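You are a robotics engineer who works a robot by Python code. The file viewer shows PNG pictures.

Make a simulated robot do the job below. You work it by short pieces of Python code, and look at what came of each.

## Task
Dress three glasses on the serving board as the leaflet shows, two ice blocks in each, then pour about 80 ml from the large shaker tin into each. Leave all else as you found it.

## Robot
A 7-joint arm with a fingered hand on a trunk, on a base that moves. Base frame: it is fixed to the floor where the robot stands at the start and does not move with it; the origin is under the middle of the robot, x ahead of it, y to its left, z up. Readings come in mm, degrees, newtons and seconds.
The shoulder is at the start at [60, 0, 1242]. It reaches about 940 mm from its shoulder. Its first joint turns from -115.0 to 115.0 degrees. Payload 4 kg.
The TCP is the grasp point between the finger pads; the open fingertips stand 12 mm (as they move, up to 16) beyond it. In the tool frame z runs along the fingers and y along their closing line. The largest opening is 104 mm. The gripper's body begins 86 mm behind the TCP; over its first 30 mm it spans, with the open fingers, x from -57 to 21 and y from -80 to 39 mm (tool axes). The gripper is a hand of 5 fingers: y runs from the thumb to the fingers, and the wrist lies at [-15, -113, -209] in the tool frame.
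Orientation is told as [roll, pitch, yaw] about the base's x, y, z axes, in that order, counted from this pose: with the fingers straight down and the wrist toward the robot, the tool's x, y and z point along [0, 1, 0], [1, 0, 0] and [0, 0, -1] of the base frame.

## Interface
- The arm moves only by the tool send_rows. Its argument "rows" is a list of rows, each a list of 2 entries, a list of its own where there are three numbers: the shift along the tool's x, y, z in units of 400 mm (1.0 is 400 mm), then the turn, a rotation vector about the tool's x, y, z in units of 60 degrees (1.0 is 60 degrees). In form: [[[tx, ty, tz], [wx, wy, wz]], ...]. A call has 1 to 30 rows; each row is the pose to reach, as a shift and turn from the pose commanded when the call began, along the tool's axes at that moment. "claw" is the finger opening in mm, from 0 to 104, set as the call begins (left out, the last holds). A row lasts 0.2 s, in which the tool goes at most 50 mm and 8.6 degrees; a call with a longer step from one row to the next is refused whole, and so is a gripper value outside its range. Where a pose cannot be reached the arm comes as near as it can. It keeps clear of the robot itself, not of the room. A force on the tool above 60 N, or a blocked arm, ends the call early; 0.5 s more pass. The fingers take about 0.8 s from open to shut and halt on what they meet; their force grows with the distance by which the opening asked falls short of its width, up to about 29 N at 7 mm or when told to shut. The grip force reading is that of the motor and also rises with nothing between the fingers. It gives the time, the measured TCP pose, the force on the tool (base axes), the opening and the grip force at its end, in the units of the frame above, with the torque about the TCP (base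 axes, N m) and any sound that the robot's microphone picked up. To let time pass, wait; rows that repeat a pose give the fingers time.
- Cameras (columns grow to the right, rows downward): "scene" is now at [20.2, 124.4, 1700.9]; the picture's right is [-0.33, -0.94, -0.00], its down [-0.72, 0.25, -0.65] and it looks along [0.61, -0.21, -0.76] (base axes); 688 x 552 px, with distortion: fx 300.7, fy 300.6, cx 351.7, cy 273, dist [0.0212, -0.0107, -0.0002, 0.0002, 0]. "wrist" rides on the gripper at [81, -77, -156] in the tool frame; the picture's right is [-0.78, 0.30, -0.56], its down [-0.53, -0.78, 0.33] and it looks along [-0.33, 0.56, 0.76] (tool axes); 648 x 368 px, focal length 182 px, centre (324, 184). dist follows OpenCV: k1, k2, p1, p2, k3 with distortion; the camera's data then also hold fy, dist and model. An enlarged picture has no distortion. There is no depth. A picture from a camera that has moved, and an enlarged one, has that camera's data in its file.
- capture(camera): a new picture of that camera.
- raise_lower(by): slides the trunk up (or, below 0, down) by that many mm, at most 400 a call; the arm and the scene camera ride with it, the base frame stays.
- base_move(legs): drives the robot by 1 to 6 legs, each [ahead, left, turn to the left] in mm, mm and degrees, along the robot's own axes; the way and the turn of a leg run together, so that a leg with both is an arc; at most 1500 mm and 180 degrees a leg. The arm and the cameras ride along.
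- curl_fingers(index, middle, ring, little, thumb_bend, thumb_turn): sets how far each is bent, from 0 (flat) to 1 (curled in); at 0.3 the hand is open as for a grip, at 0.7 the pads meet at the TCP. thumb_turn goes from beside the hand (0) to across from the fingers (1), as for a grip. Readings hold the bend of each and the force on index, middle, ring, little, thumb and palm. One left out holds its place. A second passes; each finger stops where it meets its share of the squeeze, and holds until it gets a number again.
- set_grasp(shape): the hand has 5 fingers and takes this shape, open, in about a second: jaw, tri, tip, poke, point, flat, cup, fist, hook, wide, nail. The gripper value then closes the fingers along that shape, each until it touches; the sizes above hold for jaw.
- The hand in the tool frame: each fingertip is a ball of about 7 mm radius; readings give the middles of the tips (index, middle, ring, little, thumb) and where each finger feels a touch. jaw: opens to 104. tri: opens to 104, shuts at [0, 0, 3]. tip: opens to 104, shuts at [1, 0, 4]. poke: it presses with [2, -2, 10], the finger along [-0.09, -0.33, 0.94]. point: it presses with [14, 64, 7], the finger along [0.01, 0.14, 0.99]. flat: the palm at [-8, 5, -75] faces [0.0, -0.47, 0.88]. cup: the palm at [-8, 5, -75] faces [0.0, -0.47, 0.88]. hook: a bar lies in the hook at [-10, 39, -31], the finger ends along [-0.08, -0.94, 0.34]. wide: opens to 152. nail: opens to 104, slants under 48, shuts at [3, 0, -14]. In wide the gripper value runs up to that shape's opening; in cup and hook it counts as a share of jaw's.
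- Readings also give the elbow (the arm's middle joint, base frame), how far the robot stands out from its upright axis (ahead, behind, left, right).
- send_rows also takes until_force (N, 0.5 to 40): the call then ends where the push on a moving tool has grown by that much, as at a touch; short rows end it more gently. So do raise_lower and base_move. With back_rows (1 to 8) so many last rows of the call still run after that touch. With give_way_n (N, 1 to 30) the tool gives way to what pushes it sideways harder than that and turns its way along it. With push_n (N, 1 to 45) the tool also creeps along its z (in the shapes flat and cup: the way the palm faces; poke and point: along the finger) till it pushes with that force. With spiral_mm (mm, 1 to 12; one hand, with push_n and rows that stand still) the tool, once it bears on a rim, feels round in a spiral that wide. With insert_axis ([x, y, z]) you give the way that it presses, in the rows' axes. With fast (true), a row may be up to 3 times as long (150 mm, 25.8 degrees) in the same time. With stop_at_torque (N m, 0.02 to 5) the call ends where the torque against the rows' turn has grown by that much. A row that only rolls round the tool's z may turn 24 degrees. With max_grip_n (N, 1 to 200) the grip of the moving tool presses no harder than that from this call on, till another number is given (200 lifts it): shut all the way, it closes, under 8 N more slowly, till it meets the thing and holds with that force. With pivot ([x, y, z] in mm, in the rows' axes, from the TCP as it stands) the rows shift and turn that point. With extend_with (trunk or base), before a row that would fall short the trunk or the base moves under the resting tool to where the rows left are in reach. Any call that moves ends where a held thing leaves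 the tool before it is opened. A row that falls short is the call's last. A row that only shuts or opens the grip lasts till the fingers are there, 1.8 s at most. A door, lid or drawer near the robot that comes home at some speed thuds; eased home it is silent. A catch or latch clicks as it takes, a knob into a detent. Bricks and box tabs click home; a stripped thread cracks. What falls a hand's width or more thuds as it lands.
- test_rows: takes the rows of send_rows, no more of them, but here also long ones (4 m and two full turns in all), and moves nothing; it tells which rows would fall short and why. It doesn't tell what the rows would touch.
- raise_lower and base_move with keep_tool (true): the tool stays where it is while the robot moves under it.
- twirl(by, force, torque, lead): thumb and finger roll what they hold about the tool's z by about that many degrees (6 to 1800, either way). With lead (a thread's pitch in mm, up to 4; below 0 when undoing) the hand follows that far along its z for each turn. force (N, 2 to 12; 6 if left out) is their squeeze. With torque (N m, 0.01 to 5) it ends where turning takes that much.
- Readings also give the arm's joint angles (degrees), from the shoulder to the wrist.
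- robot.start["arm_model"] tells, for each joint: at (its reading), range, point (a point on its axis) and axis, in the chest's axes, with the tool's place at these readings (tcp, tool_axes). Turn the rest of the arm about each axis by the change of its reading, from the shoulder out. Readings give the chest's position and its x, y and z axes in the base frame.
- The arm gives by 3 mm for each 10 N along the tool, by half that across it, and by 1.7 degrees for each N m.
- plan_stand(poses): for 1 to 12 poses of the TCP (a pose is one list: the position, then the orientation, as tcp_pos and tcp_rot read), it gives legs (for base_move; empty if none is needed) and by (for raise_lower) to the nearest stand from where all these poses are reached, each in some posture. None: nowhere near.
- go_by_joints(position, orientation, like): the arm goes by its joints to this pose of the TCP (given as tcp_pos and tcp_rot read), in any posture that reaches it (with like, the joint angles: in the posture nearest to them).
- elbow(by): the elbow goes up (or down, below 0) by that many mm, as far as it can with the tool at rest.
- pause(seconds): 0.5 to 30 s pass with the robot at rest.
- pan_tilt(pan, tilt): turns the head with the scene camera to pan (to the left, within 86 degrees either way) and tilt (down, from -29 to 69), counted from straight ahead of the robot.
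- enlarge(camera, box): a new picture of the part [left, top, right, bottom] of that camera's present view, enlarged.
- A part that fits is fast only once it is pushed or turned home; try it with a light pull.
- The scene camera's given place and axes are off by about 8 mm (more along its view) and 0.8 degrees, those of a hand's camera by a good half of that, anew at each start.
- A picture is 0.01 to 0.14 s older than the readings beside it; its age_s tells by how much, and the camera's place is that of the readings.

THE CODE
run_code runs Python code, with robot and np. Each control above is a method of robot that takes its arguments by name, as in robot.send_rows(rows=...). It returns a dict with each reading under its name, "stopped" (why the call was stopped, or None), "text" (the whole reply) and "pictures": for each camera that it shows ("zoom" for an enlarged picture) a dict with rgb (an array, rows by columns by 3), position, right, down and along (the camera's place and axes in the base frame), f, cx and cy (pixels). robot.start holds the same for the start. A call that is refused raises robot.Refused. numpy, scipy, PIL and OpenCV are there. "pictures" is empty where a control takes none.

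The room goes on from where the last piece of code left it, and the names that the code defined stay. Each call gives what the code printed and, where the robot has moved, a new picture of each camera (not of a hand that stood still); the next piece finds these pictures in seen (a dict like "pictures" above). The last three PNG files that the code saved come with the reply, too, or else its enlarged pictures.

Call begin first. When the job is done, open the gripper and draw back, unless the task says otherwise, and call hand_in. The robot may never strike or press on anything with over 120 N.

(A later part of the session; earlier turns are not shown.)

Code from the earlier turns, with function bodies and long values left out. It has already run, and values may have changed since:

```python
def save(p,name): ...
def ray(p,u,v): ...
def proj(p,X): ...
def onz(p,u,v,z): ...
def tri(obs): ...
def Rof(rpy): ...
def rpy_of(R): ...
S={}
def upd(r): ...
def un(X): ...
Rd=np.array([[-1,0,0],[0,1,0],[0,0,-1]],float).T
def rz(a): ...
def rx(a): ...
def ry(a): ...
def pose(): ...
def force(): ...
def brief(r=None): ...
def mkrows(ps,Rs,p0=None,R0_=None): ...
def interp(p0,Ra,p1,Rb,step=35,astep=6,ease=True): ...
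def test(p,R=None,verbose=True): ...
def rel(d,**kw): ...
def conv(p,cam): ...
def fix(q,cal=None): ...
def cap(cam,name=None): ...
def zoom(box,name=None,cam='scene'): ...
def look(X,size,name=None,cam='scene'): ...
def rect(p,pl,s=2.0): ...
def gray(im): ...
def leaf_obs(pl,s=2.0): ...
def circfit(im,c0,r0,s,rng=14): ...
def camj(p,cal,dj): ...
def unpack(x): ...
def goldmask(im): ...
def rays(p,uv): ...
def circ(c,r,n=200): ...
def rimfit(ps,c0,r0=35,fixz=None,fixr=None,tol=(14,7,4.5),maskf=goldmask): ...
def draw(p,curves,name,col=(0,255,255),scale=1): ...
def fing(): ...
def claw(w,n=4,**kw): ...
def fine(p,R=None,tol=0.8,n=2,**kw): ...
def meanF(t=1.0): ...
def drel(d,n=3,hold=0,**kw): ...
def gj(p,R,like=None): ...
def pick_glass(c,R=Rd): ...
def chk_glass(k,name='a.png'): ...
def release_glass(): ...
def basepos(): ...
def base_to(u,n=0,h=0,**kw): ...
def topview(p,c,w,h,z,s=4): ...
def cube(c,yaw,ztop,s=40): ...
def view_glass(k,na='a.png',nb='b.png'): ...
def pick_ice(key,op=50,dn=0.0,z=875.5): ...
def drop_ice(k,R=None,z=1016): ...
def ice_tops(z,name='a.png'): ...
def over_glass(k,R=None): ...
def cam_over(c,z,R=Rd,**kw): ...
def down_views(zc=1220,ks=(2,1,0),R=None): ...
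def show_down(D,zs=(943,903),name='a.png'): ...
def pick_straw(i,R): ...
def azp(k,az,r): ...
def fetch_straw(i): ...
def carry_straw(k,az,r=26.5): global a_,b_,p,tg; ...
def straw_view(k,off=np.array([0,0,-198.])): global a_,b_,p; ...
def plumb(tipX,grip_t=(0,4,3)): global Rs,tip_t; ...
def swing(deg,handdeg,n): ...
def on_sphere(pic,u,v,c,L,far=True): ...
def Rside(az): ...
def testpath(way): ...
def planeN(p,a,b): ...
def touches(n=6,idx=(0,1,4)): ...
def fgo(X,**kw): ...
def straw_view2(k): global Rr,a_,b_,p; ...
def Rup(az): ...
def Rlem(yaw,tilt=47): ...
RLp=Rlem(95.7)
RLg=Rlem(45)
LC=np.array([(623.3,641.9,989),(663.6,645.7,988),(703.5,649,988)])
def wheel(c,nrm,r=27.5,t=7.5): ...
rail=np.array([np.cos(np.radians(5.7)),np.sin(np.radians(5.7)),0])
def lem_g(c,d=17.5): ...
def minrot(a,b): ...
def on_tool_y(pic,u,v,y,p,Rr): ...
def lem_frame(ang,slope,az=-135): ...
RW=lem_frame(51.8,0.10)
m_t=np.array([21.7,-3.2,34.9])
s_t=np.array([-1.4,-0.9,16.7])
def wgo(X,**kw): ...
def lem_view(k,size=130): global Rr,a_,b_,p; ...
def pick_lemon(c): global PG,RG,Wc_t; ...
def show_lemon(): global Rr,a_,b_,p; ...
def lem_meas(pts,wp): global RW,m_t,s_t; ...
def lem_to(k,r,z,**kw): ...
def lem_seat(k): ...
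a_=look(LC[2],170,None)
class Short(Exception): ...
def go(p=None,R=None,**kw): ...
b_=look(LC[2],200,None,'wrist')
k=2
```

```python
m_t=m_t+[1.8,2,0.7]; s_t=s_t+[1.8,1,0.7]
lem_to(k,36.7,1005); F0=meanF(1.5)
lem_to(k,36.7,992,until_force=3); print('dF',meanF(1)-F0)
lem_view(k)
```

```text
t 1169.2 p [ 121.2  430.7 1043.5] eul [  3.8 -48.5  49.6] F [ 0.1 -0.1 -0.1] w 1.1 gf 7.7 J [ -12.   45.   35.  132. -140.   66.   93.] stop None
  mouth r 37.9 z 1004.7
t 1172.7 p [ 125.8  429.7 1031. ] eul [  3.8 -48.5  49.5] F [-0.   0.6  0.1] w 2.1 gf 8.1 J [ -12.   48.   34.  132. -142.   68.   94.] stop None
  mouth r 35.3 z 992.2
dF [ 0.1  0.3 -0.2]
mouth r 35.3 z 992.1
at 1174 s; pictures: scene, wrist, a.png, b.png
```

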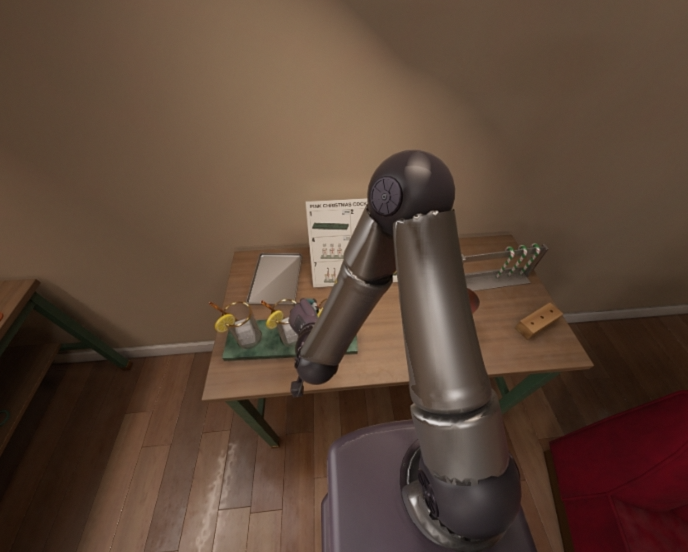

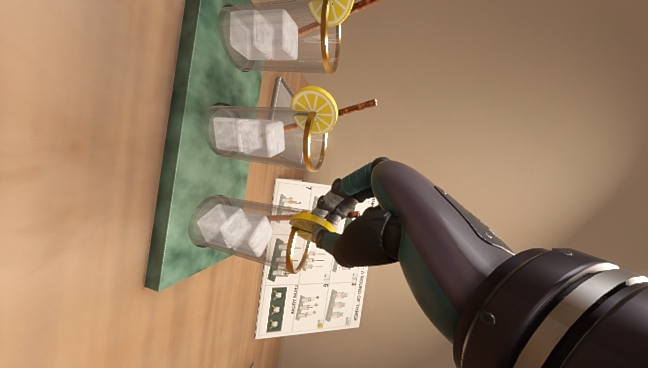

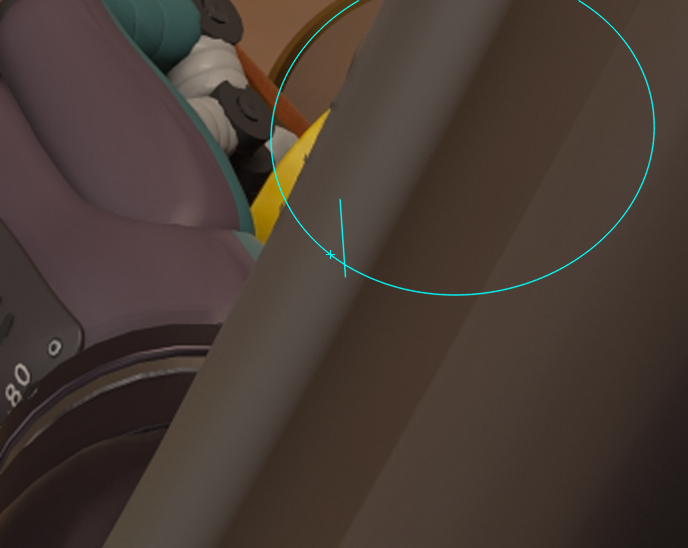

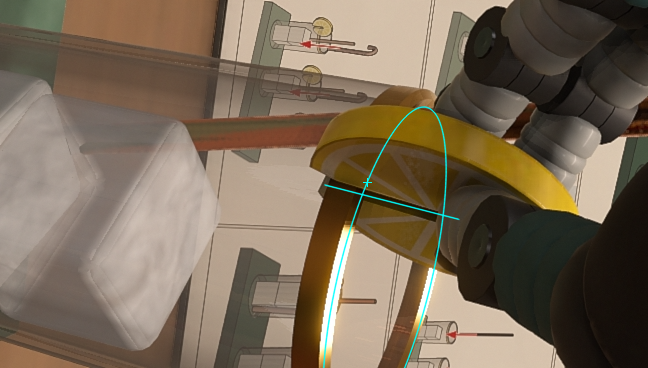

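```python
drel([0,0,-15],n=9,hold=1,until_force=2.5); dF=meanF(1)-F0; print('dF',dF)
for i in range(6):
    if dF[2]>0.8: break
    drel([0,0,-1.4],n=2,hold=1); dF=meanF(1)-F0; print('dF',dF)
p,Rr=pose(); z=(p+Rr@m_t)[2]; print('mouth z',z)
if z<975.5:
    claw(20,5); fing(); look([*azp(k,-135,37),1000],130,'c.png','wrist')
    drel(-RW[:,2]*25,n=6); drel(-RW[:,2]*40+[0,0,20],n=6)
look([*azp(k,-135,37),1000],200,'b.png','wrist')
```

```text
t 1176.0 p [ 125.2  429.1 1015.1] eul [  3.8 -48.5  49.5] F [ 0.5 -0.1 -0.4] w 1.7 gf 8.0 J [ -13.   51.   32.  131. -144.   70.   95.] stop None
dF [0.2 0.6 0.1]
t 1177.7 p [ 127.1  428.6 1015.5] eul [  3.8 -48.5  49.5] F [ 0.3  0.8 -0.1] w 1.7 gf 8.6 J [ -13.   51.   32.  131. -144.   70.   95.] stop None
dF [ 0.1  0.4 -0.4]
t 1179.5 p [ 126.1  430.6 1013.8] eul [  3.8 -48.5  49.5] F [-0.7 -0.1  0.2] w 1.8 gf 8.2 J [ -13.   51.   32.  131. -144.   70.   95.] stop None
dF [-0.1  0.1  0. ]
t 1181.5 p [ 126.3  429.2 1011.3] eul [  3.8 -48.5  49.5] F [-0.4  0.  -0.6] w 1.8 gf 8.6 J [ -13.   52.   32.  131. -144.   71.   96.] stop None
dF [ 0.1  0.3 -0.2]
t 1183.3 p [ 125.7  429.  1009.6] eul [  3.8 -48.5  49.6] F [-1.  -0.7  1.7] w 1.9 gf 8.0 J [ -13.   52.   32.  131. -145.   71.   96.] stop None
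dF [-0.8  0.1  1.3]
mouth z 970.5790608159034
{'gripper_width': 20.1, 'finger_force': 0.0, 'shape': 'tri', 'bend': [0.62, 0.63, 0.95, 0.96, 0.63, 1.0], 'finger forces': [0.0, 0.0, 0.0, 0.0, 0.1, 0.1], 'fingertips': [[9.1, 16.6, 4.2], [-7.9, 17.7, 4.0], [-24.8, -7.6, -55.4], [-36.4, -8.5, -62.5], [-0.2, -17.3, 2.2]]}
t 1187.8 p [ 114.3  413.7 1026.8] eul [  3.8 -48.5  49.5] F [ 0.   0.3 -0.1] w 20.1 gf 0.1 J [ -15.   49.   35.  132. -140.   71.   94.] stop None
t 1189.4 p [  96.4  389.5 1071.7] eul [  3.8 -48.5  49.6] F [-0.2 -0.3 -0.3] w 20.1 gf 0.1 J [ -17.   40.   41.  134. -128.   69.   90.] stop None
at 1189 s; pictures: scene, wrist, c.png, b.png
```

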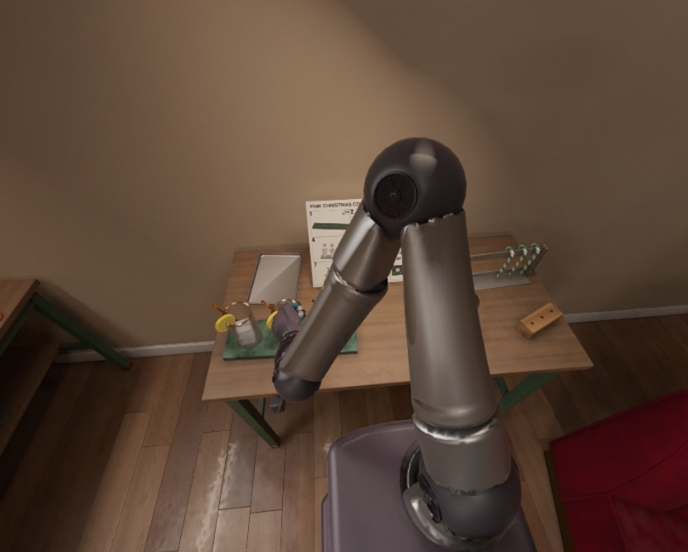

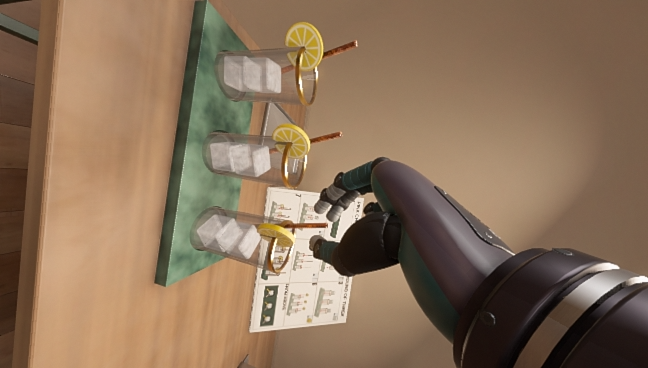

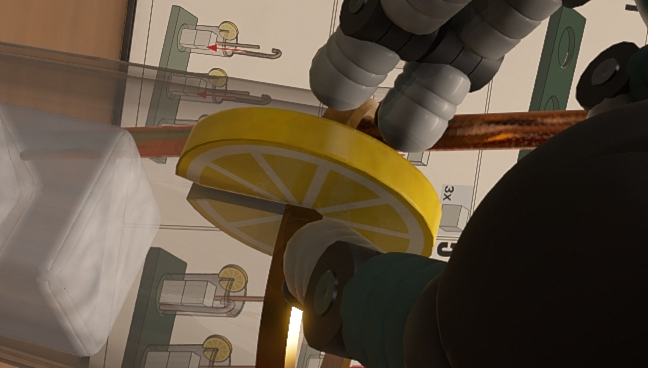

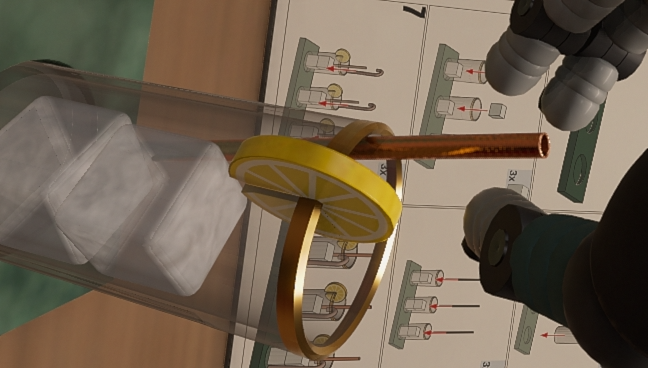

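```python
go([90,420,1200],RLg,step=25)
testpath([([150,520,1200],Rd),([240,544,1115],Rd),([-20,550,1115],Rd)])
go([150,520,1200],Rd,step=25)
D=down_views(1270); brief(); show_down(D,zs=(943,903))
save(D[1],'b.png')
```

```text
t 1191.5 p [  90.6  419.2 1200.7] eul [  0.1 -47.2  45. ] F [-0.6 -0.2 -0.4] w 20.1 gf 0.0 J [ -9.  16.  48. 123. -94.  52.  61.] stop None
9 every row is in reach
fingertips at the last pose, as now bent (base frame): [[355.0, 445.0, 1111.0], [368.0, 433.0, 1111.0], [364.0, 403.0, 1171.0], [372.0, 396.0, 1177.0], [338.0, 413.0, 1112.0]]
t 1194.7 p [ 150.5  519.8 1199.9] eul [ 0.  -0.3 -0.1] F [-0.5  0.7  0.1] w 20.1 gf 0.1 J [ 15.  22.  46. 105. -57.  37.  66.] stop None
t 1199.9 p [ -18.4  544.7 1116.5] eul [-0.2  0.1 -0.1] F [-0.2 -0.4  0.2] w 20.1 gf 0.0 J [-15.  45.  38.  86. -75.  48.  88.] stop None
at 1200 s; pictures: scene, wrist, a.png, b.png
```

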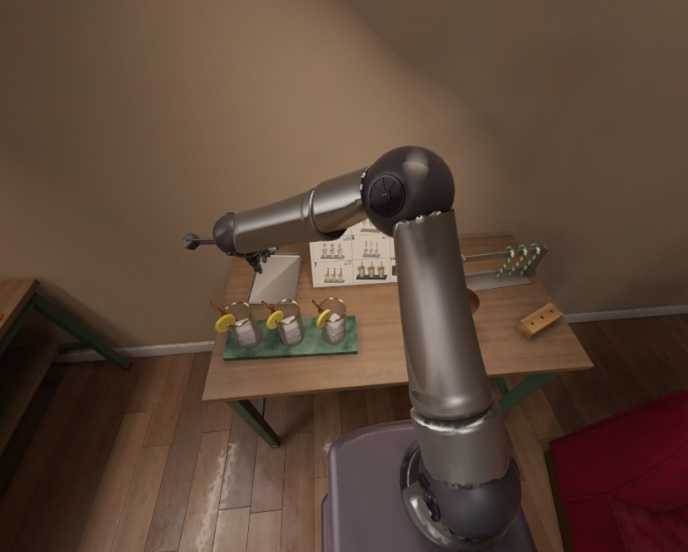

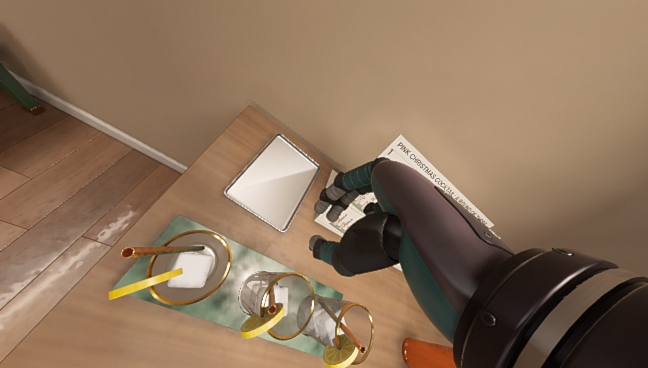

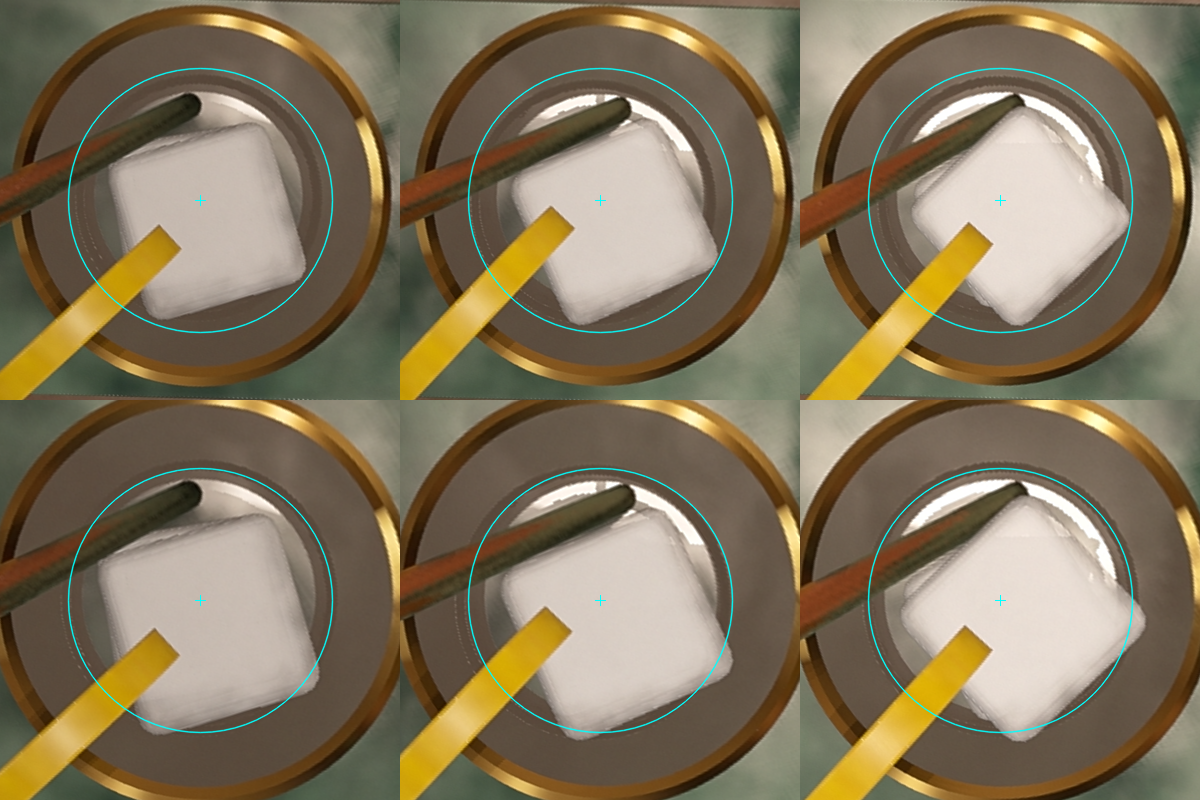

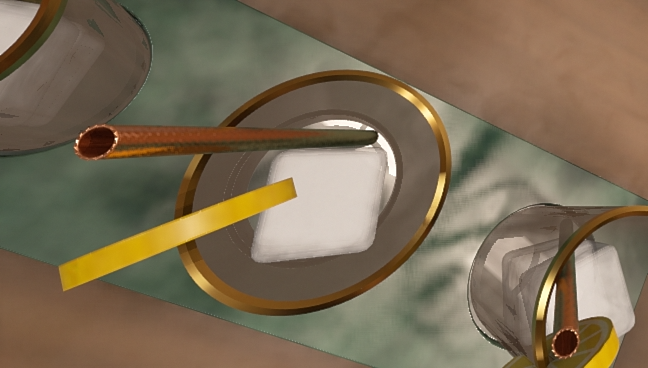

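```python
go([100,520,1200],Rd,step=30)
go([330,500,1200],Rd,step=35)
base_to(560,-20,0)
upd(robot.pan_tilt(pan=-20,tilt=50))
print(pose()[0],un(S['elbow']))
look([800,655,930],260,'a.png'); look([757,650,985],100,'b.png'); look([760,647,870],100,'c.png')
```

```text
t 1201.9 p [  98.3  520.3 1199.7] eul [-0.2  0.1 -0.1] F [-0.1  0.1 -0.1] w 20.1 gf 0.1 J [  6.  25.  46. 101. -61.  42.  72.] stop None
t 1204.2 p [ 333.3  499.5 1200.7] eul [0.4 0.2 0.1] F [-0.9 -0.8  0. ] w 20.1 gf 0.0 J [ 59.  16.  61. 115. -34.  22.  24.] stop None
  !! off by 3.4 0.5
base (array([562.9, -20.8]), np.float64(0.05009051920498564)) None
t 1206.4 p [ 574.   496.1 1200.4] eul [ 0.4 -0.1  0. ] F [-1.1  0.2  0.2] w 20.1 gf 0.0 J [ 58.  16.  61. 115. -34.  22.  25.] stop None
[ 573.8  496.1 1200.4] [ 645.5   88.5 1595.5]
at 1208 s; pictures: scene, wrist, a.png, b.png, c.png
```

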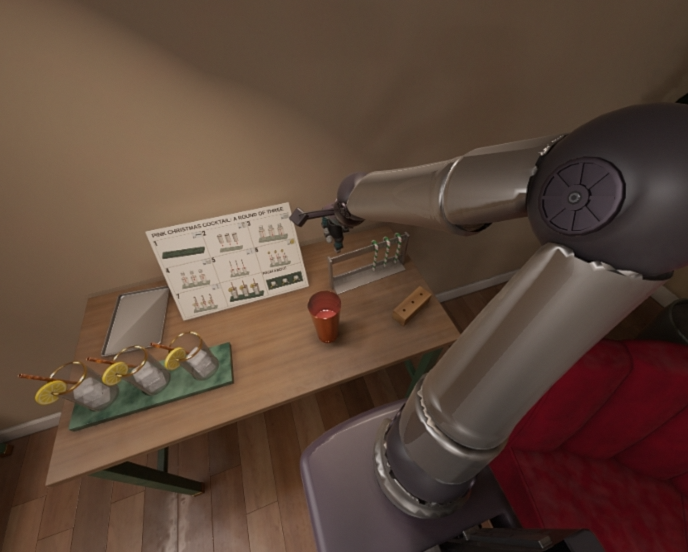

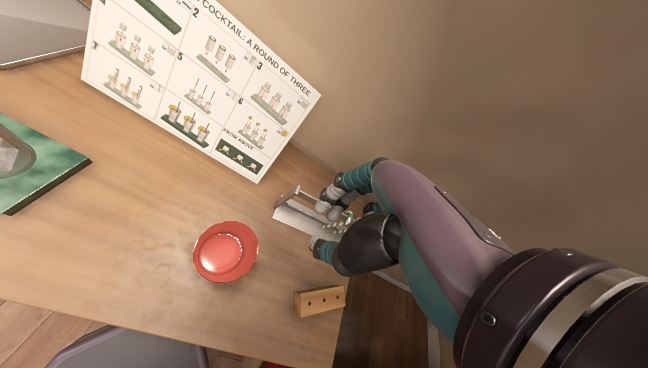

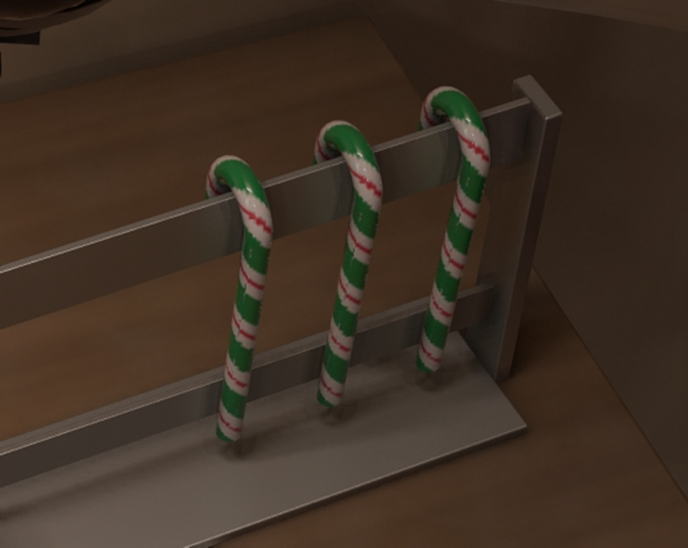

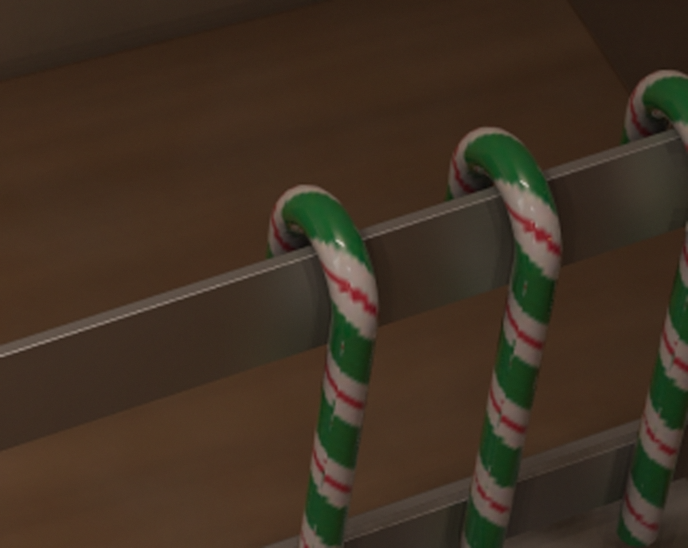

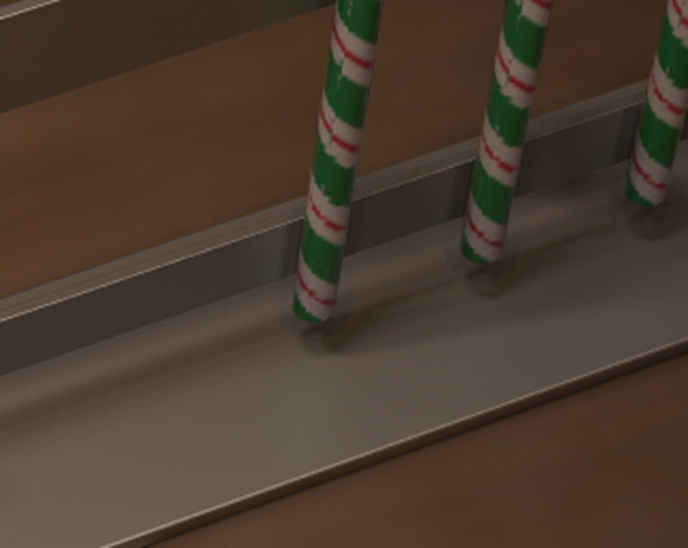

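```python
Rv=rz(25)@ry(-60)@Rd
w=cap('wrist'); p,Rr=pose(); CO=Rr.T@(w['position']-p); print(CO)
Pv=np.array([640,635,1075])-Rv@CO; print(Pv,'wrist',Pv+Rv@np.array([-15,-113,-209]))
testpath([([700,650,1200],Rv),(Pv,Rv)])
```

```text
[  83.7  -70.4 -154.4]
[ 769.4  773.  1070.3] wrist [ 659.9  597.2 1187.8]
6 every row is in reach
fingertips at the last pose, as now bent (base frame): [[1092.0, 88.0, 1060.0], [1100.0, 86.0, 1074.0], [1051.0, 74.0, 1119.0], [1051.0, 74.0, 1132.0], [1085.0, 54.0, 1068.0]]
at 1208 s; pictures: scene, wrist
```

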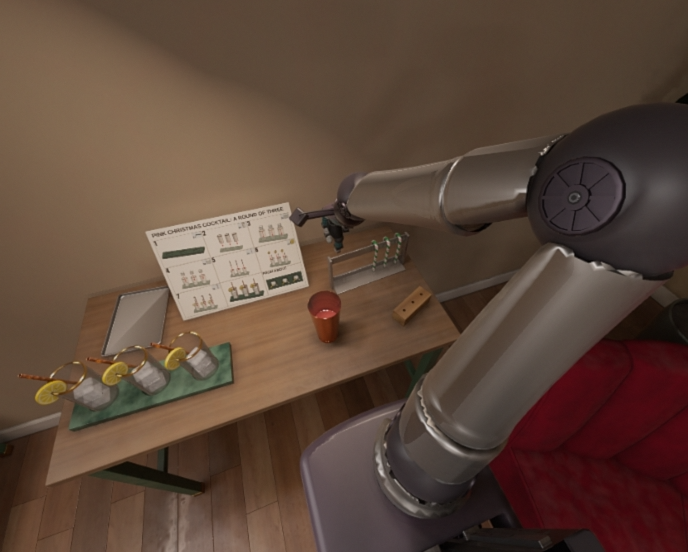

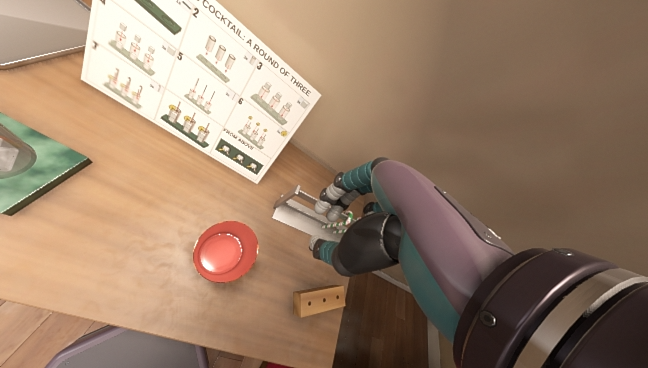

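```python
go([740,700,1200],Rv,step=30); go(Pv,Rv,step=20); print(un(S['elbow']))
CW1=look([755,655,980],110,'a.png','wrist'); CW2=look([755,650,925],260,'b.png','wrist'); CW3=look([755,647,868],90,'c.png','wrist')
CS1=look([790,655,930],260,None)
```

```text
t 1210.7 p [ 738.9  699.2 1200.5] eul [  0.2 -60.1  25. ] F [0.9 0.2 0. ] w 20.1 gf 0.0 J [  26.   40.   25.   91. -128.   29.   53.] stop None
t 1214.0 p [ 769.   773.6 1069.4] eul [ -0.2 -59.9  25.2] F [-0.  -0.3  1.3] w 20.1 gf 0.0 J [  24.   64.   24.   71. -141.   30.   58.] stop None
[ 687.8  321.9 1408.8]
at 1214 s; pictures: scene, wrist, a.png, b.png, c.png
```

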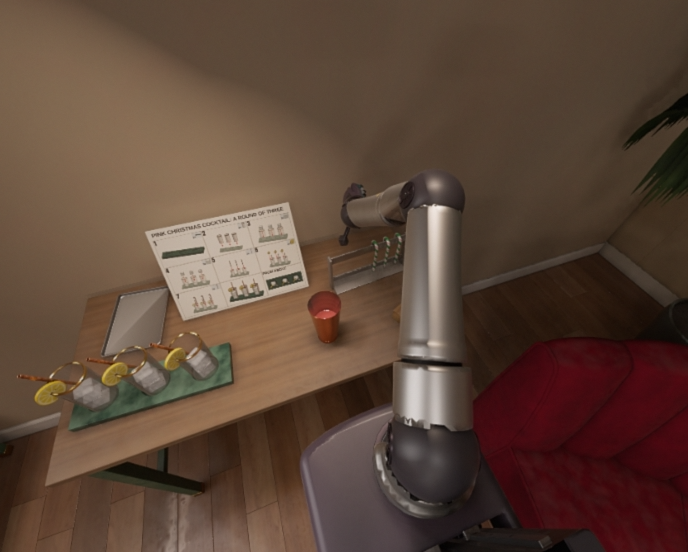

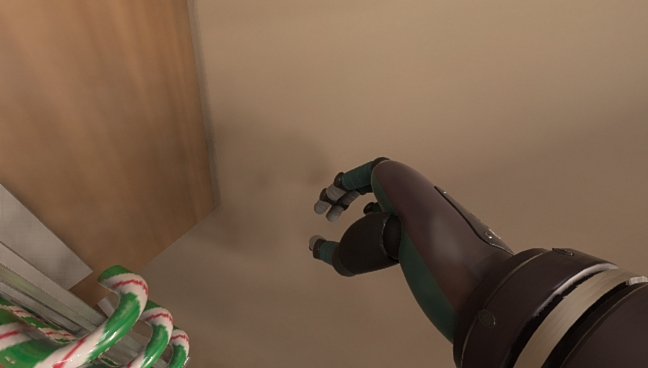

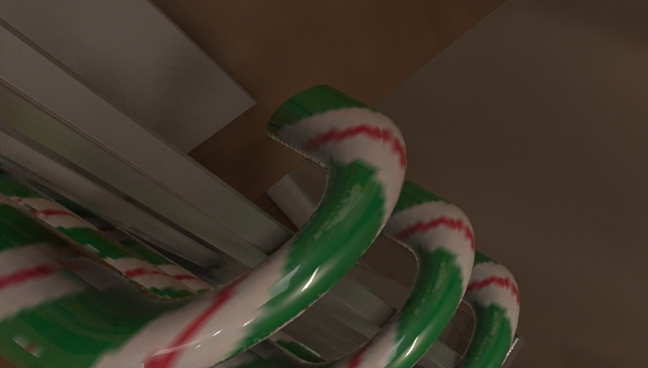

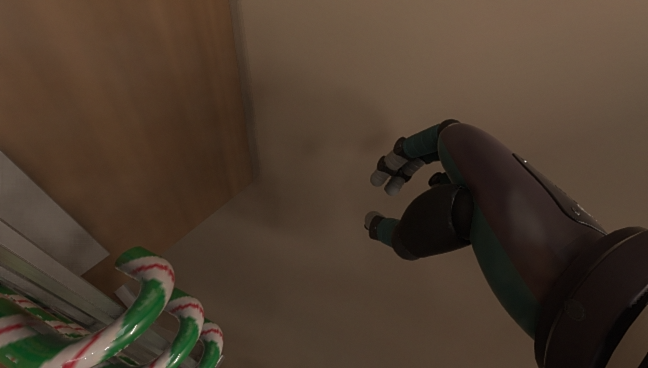

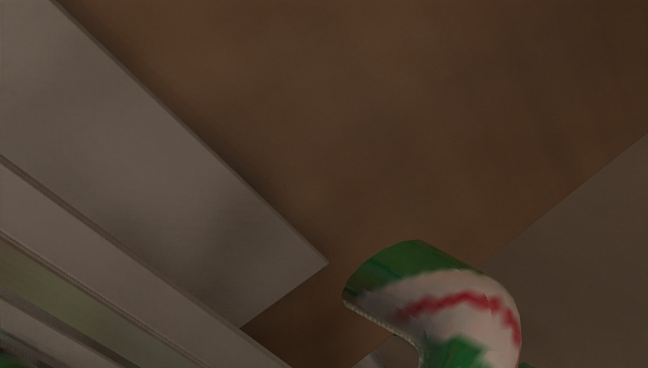

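```python
Rv2=rz(-8)@ry(-60)@Rd
Pv2=np.array([630,625,1075])-Rv2@CO; print(Pv2,'wrist',Pv2+Rv2@np.array([-15,-113,-209]))
testpath([(Pv2,Rv2)])
go(Pv2,Rv2,step=20,astep=4)
CW1=look([755,655,980],110,'a.png','wrist'); CW2=look([755,650,925],260,'b.png','wrist'); CW3=look([755,647,868],90,'c.png','wrist')
```

```text
[ 813.6  670.3 1070.3] wrist [ 626.1  582.5 1187.8]
2 every row is in reach
fingertips at the last pose, as now bent (base frame): [[1066.0, -24.0, 1060.0], [1072.0, -30.0, 1075.0], [1025.0, -14.0, 1119.0], [1025.0, -14.0, 1132.0], [1042.0, -49.0, 1068.0]]
t 1216.6 p [ 813.2  672.4 1070.1] eul [ -0.2 -59.7  -7.5] F [ 0.  -0.5  0.3] w 20.1 gf 0.1 J [  20.   61.   22.   77. -114.   57.   56.] stop None
at 1217 s; pictures: scene, wrist, a.png, b.png, c.png
```

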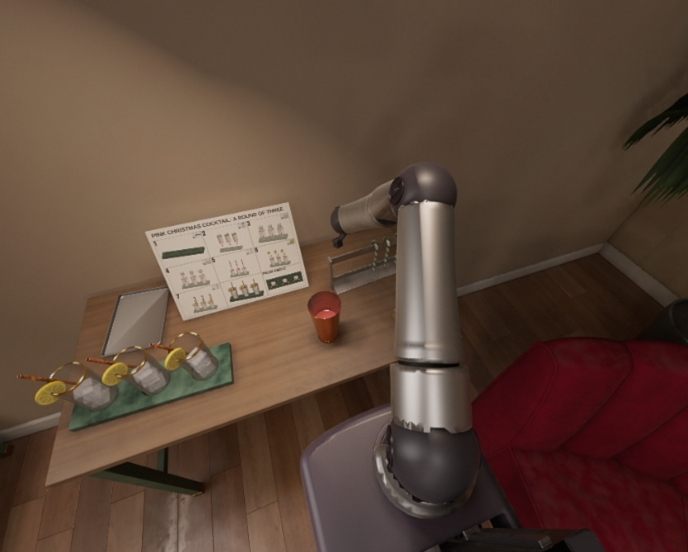

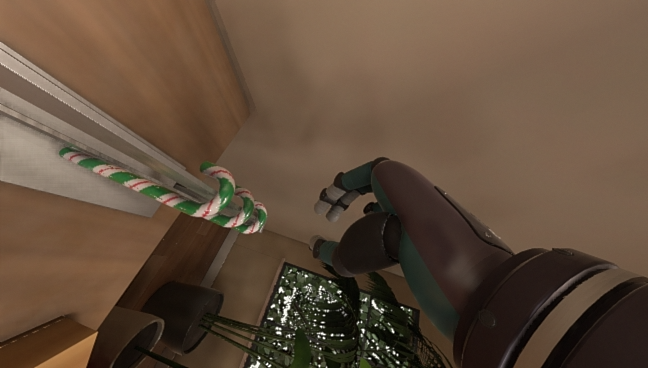

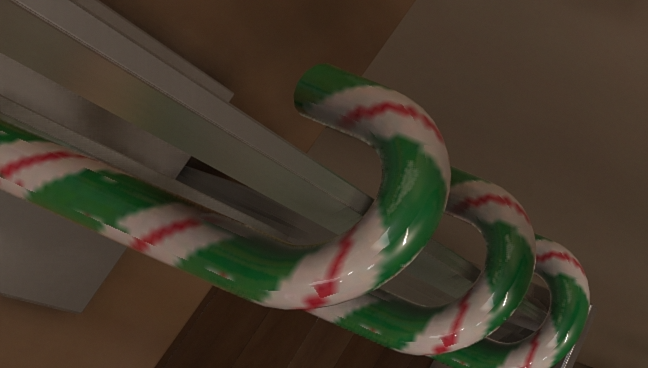

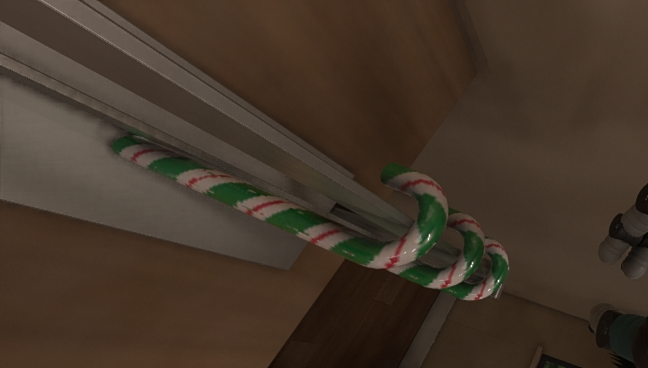

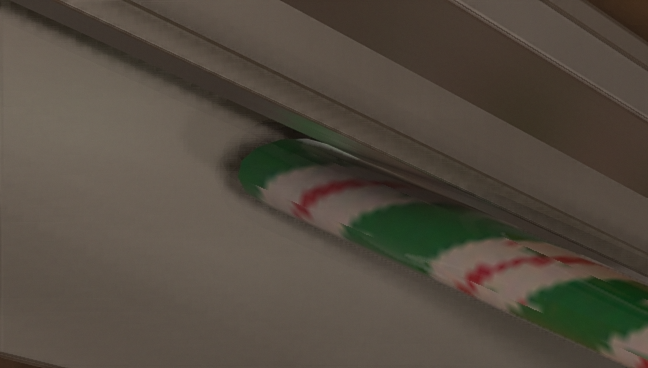

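```python
def cane_pts(c,az,tilt,R,L,l2,n=12,roll=0):
    "c arc centre; az: direction leg->short leg; tilt: foot swings toward the hook side (deg)"
    h=np.array([np.cos(np.radians(az)),np.sin(np.radians(az)),0]); up=np.array([0,0,1.]); nn=np.cross(h,up)
    up=up*np.cos(np.radians(roll))+nn*np.sin(np.radians(roll))
    t=np.radians(tilt); h2=h*np.cos(t)+up*np.sin(t); u2=up*np.cos(t)-h*np.sin(t)
    c=np.array(c,float); a=np.linspace(0,np.pi,n)
    arc=c-R*np.cos(a)[:,None]*h2+R*np.sin(a)[:,None]*u2
    return np.vstack([arc[0]-L*u2,arc[0]-L/2*u2,arc,arc[-1]-l2*u2])
def sil(pic,P,r):
    T=np.gradient(P,axis=0); V=P-pic['position']; N=np.cross(T,V); N/=np.linalg.norm(N,axis=1)[:,None]
    return [P+r*N,P-r*N,np.array([P[0]+r*N[0],P[0]-r*N[0]]),np.array([P[-1]+r*N[-1],P[-1]-r*N[-1]])]
# outline points (outer / inner) read from the pictures
obs=[(CW1,[(330,64),(380,85),(425,110),(448,150),(448,205),(425,255),(380,288),(325,307),(260,303),(150,255),(50,208),(310,122),(350,135),(378,150),(381,190),(360,225),(320,246),(270,240),(180,205),(80,153)]),
     (CW2,[(120,157),(200,195),(300,237),(140,140),(240,180),(320,215)])]
from scipy.spatial import cKDTree
from scipy.optimize import least_squares
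def dense(P):
    return np.vstack([np.linspace(P[i],P[i+1],max(2,int(np.linalg.norm(P[i+1]-P[i])/0.3)),endpoint=False) for i in range(len(P)-1)])
def raydist(pic,uv,P):
    out=[]
    for u,v in uv:
        o,d=ray(pic,u,v); W=P-o; out.append(np.sqrt(np.maximum((W*W).sum(1)-(W@d)**2,0)).min())
    return np.array(out)
save(CS1,'b.png')
x0=[755,657,975,7,16,5.25]
def f(x):
    P=dense(cane_pts(x[:3],95.7,x[3],x[4],125,15,24))
    return np.r_[np.concatenate([raydist(pc,uv,P)-x[5] for pc,uv in obs]),(x[0]-755)*0.5]
s=least_squares(f,x0,diff_step=1e-4); print(s.x.round(2).tolist(),np.sqrt(np.mean(s.fun**2)))
x=s.x; P=cane_pts(x[:3],95.7,x[3],x[4],120,10)
draw(CW2,sil(CW2,P,x[5]),'a.png',scale=2); draw(CS1,sil(CS1,P,x[5]),'b.png',scale=2); print(P[0],P[-1])
```

```text
[754.88, 653.95, 981.49, 3.71, 15.17, 4.97] 0.3641647149706467
[755.6 646.6 860.8] [753.3 669.7 972.5]
at 1217 s; pictures: a.png, b.png
```

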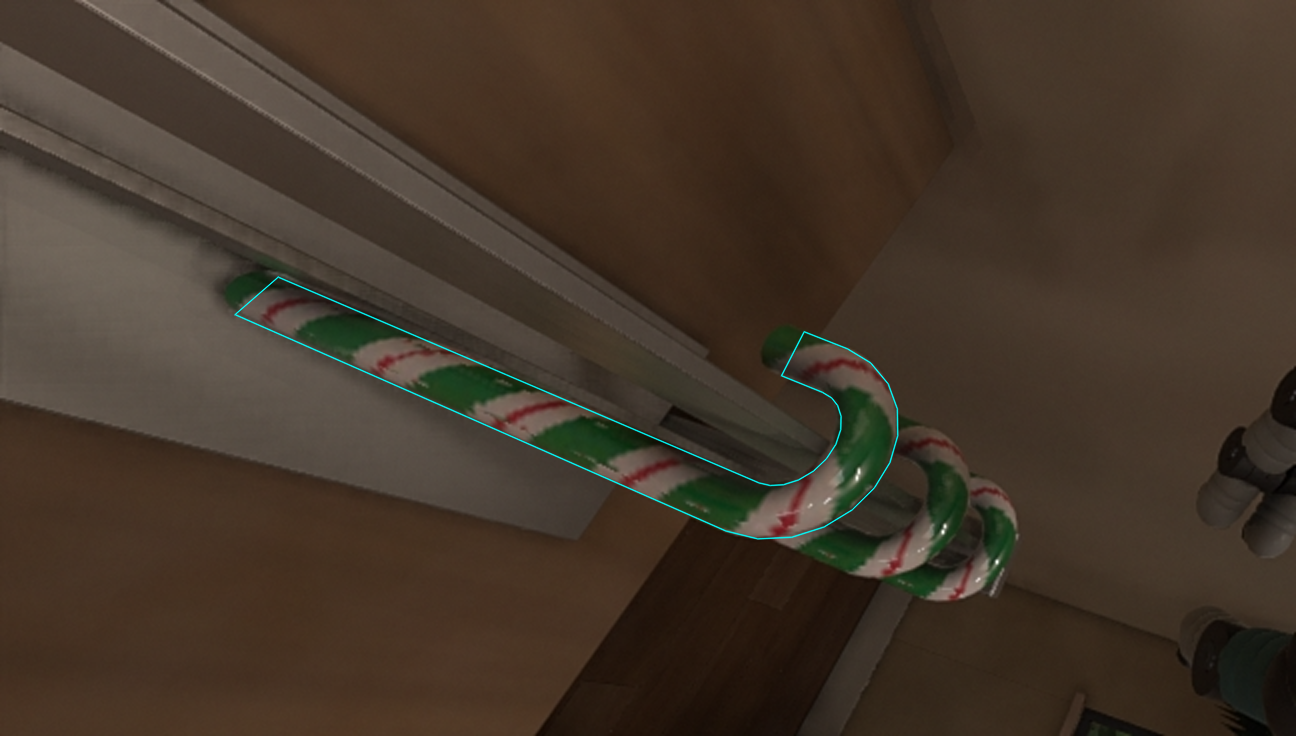

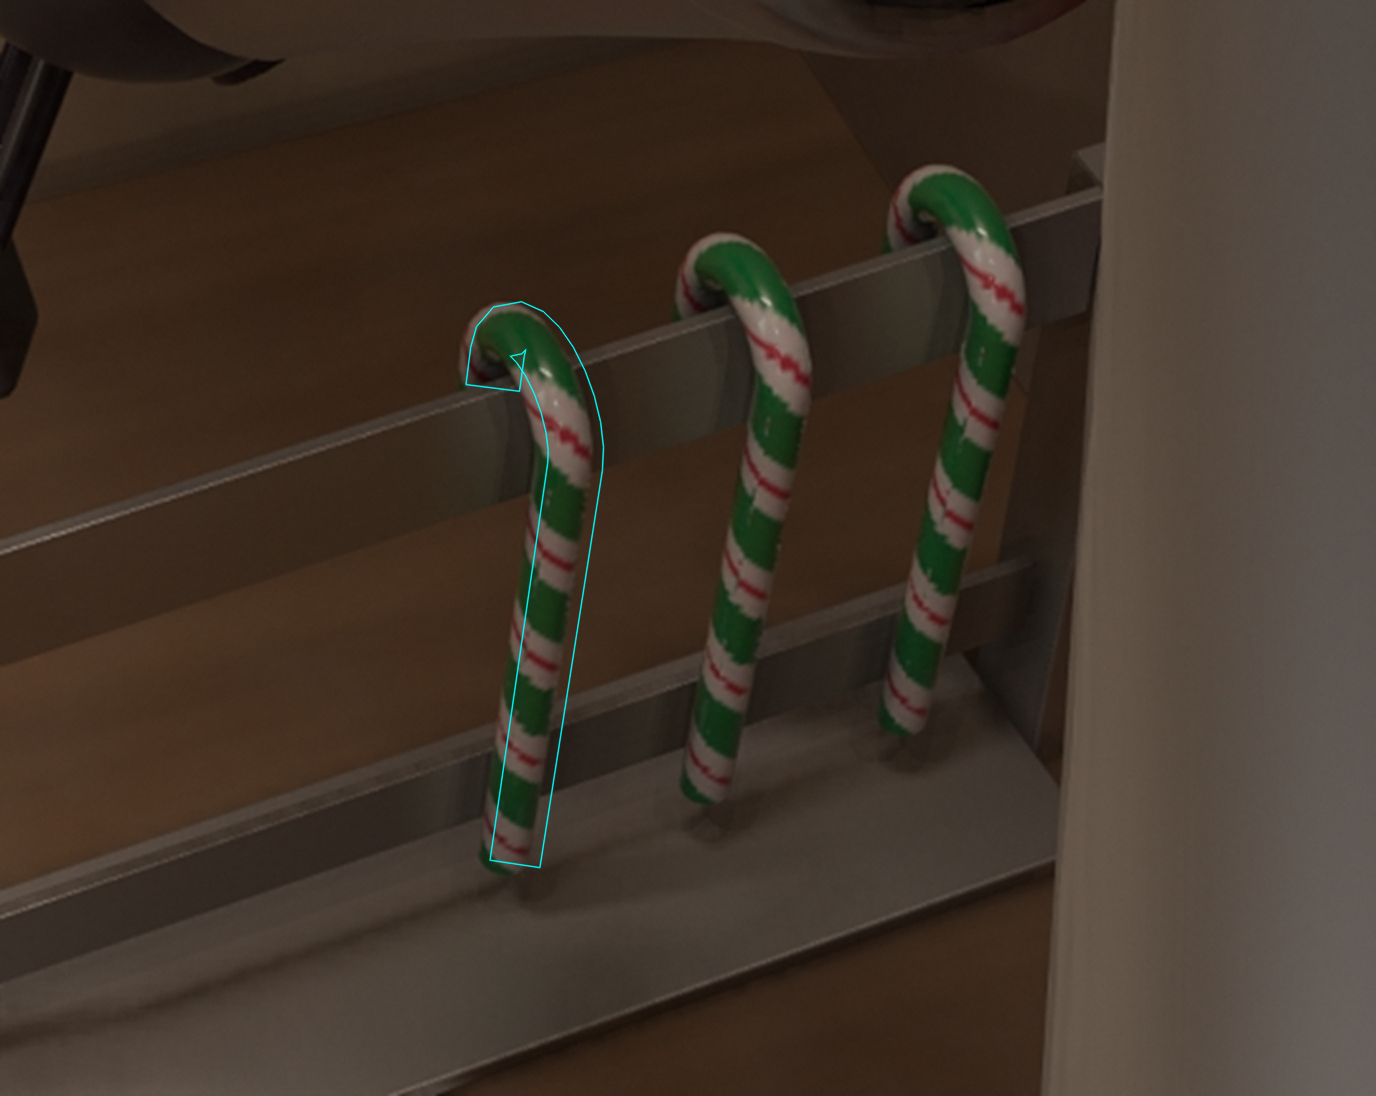

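```python
go([760,620,1200],Rv2,step=25)
RB=rz(-84.3)@Rd; RBg=rz(130)@Rd
go([730,600,1180],rz(-40)@Rd,step=25); 
r=upd(robot.set_grasp(shape='tip')); claw(20,4,max_grip_n=20); fing()
testpath([([755,643,1100],RB),([755,643,996],RB),([755,643,1200],RB),([600,500,1250],Rd),([400,450,1250],rz(70)@Rd),([186,440,1200],RBg),([186,440,1015],RBg)])
go([755,643,1100],RB,step=25); print(un(S['elbow']))
```

```text
t 1218.7 p [ 759.   618.9 1200.6] eul [  0.2 -60.4  -8.3] F [-0.2 -0.2  0.5] w 20.1 gf 0.0 J [  21.   41.   28.   90. -102.   63.   49.] stop None
t 1222.1 p [ 729.6  600.5 1178.3] eul [ -0.1   0.  -40.4] F [-0.  -0.1  0.9] w 20.1 gf 0.1 J [ 43.  36.  43.  90. -65.  44.  70.] stop None
{'gripper_width': 18.0, 'finger_force': 0.0, 'shape': 'tip', 'bend': [0.62, 0.93, 0.95, 0.96, 0.63, 1.0], 'finger forces': [0.0, 0.0, 0.0, 0.0, 0.1, 0.1], 'fingertips': [[0.1, 15.5, 4.0], [-8.3, -4.5, -47.0], [-25.0, -7.2, -55.0], [-36.2, -8.6, -60.7], [0.2, -18.4, 2.5]]}
21 every row is in reach
fingertips at the last pose, as now bent (base frame): [[414.0, 205.0, 1012.0], [434.0, 214.0, 1063.0], [438.0, 229.0, 1071.0], [439.0, 240.0, 1077.0], [448.0, 204.0, 1013.0]]
t 1227.7 p [ 756.   643.  1100.5] eul [ -0.3   0.  -84.2] F [ 0.9 -0.3 -0.1] w 18.0 gf 0.0 J [ 24.  54.  29.  67. -66.  70. 106.] stop None
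[ 678.6  296.2 1462.1]
at 1228 s; pictures: scene, wrist
```

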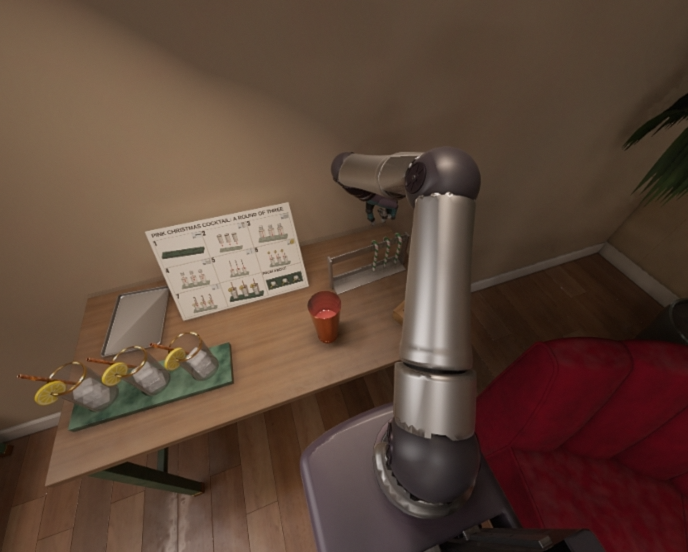

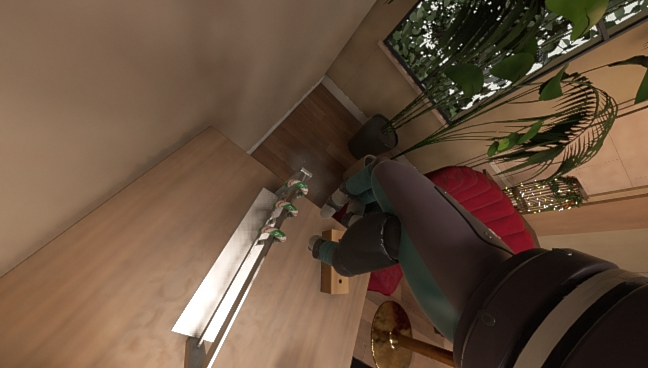

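```python
hh=np.array([np.cos(np.radians(95.7)),np.sin(np.radians(95.7)),0])
CC=np.array([754.0,654.0,981.5])
def pinch_pt(c): return np.array(c)-10.5*hh+[0,0,10.7]
def pinch_tcp(c): return pinch_pt(c)+[0,0,3.5]+1.4*RB[:,1]
fine(pinch_tcp(CC)+[0,0,27],RB,step=15)
def cane_view(c,size=90,tilt=3.7):
    global a_,b_,p,Rr
    p,Rr=pose(); P=cane_pts(c,95.7,tilt,15,122,11)
    tips=[np.array([p+Rr@np.array(S['fingertips'][i])]) for i in (0,4)]
    a_=look(pinch_pt(c)+[0,0,5],size,None); b_=look(pinch_pt(c)+[0,0,5],size*1.2,None,'wrist')
    draw(a_,sil(a_,P,5)+tips,'a.png'); draw(b_,sil(b_,P,5)+tips,'b.png')
cane_view(CC)
```

```text
t 1230.9 p [ 756.   643.8 1023.9] eul [ -0.2   0.1 -84.7] F [-0.3 -0.1 -0.6] w 18.0 gf 0.1 J [ 22.  62.  26.  67. -69.  65. 112.] stop None
at 1231 s; pictures: scene, wrist, a.png, b.png
```

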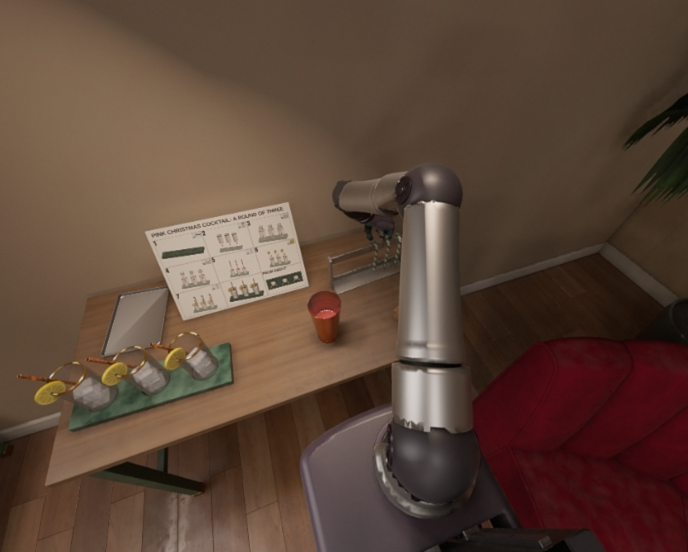

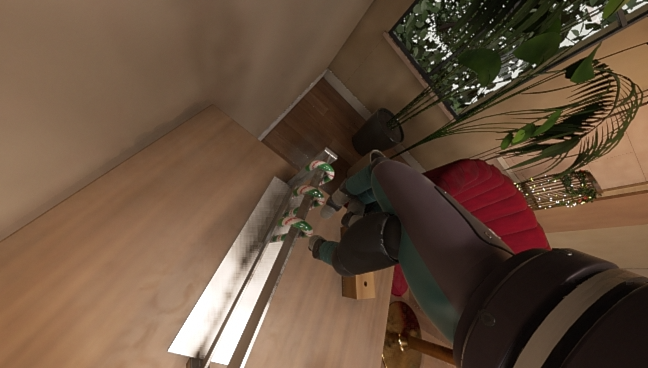

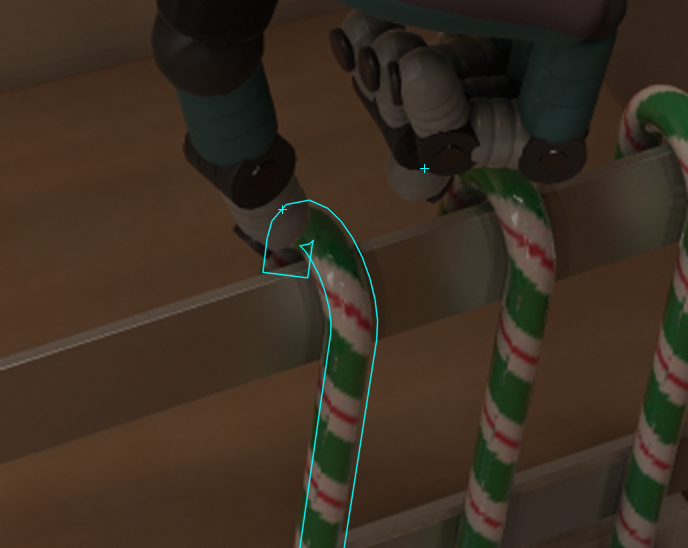

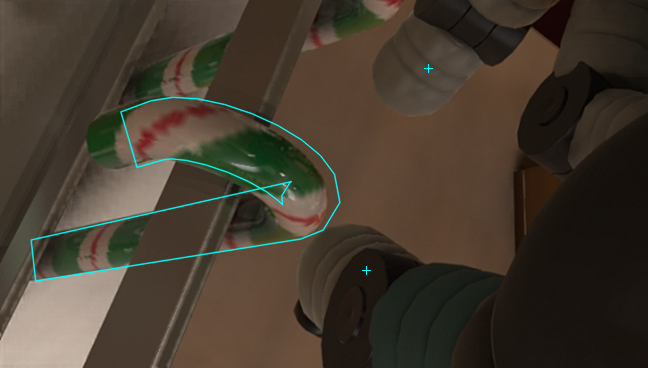

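```python
F0=meanF(1)
p,_=pose(); drel(pinch_tcp(CC)-p,n=10,hold=1,until_force=2.5); print(pinch_tcp(CC), meanF(1)-F0)
cane_view(CC,70)
```

```text
t 1234.4 p [757.  643.6 995.4] eul [ -0.2   0.  -84.7] F [-0.4 -0.1  0.2] w 18.0 gf 0.1 J [ 21.  64.  24.  67. -70.  63. 114.] stop None
[756.4 643.7 995.7] [-0.1 -0.2 -0. ]
at 1235 s; pictures: scene, wrist, a.png, b.png
```

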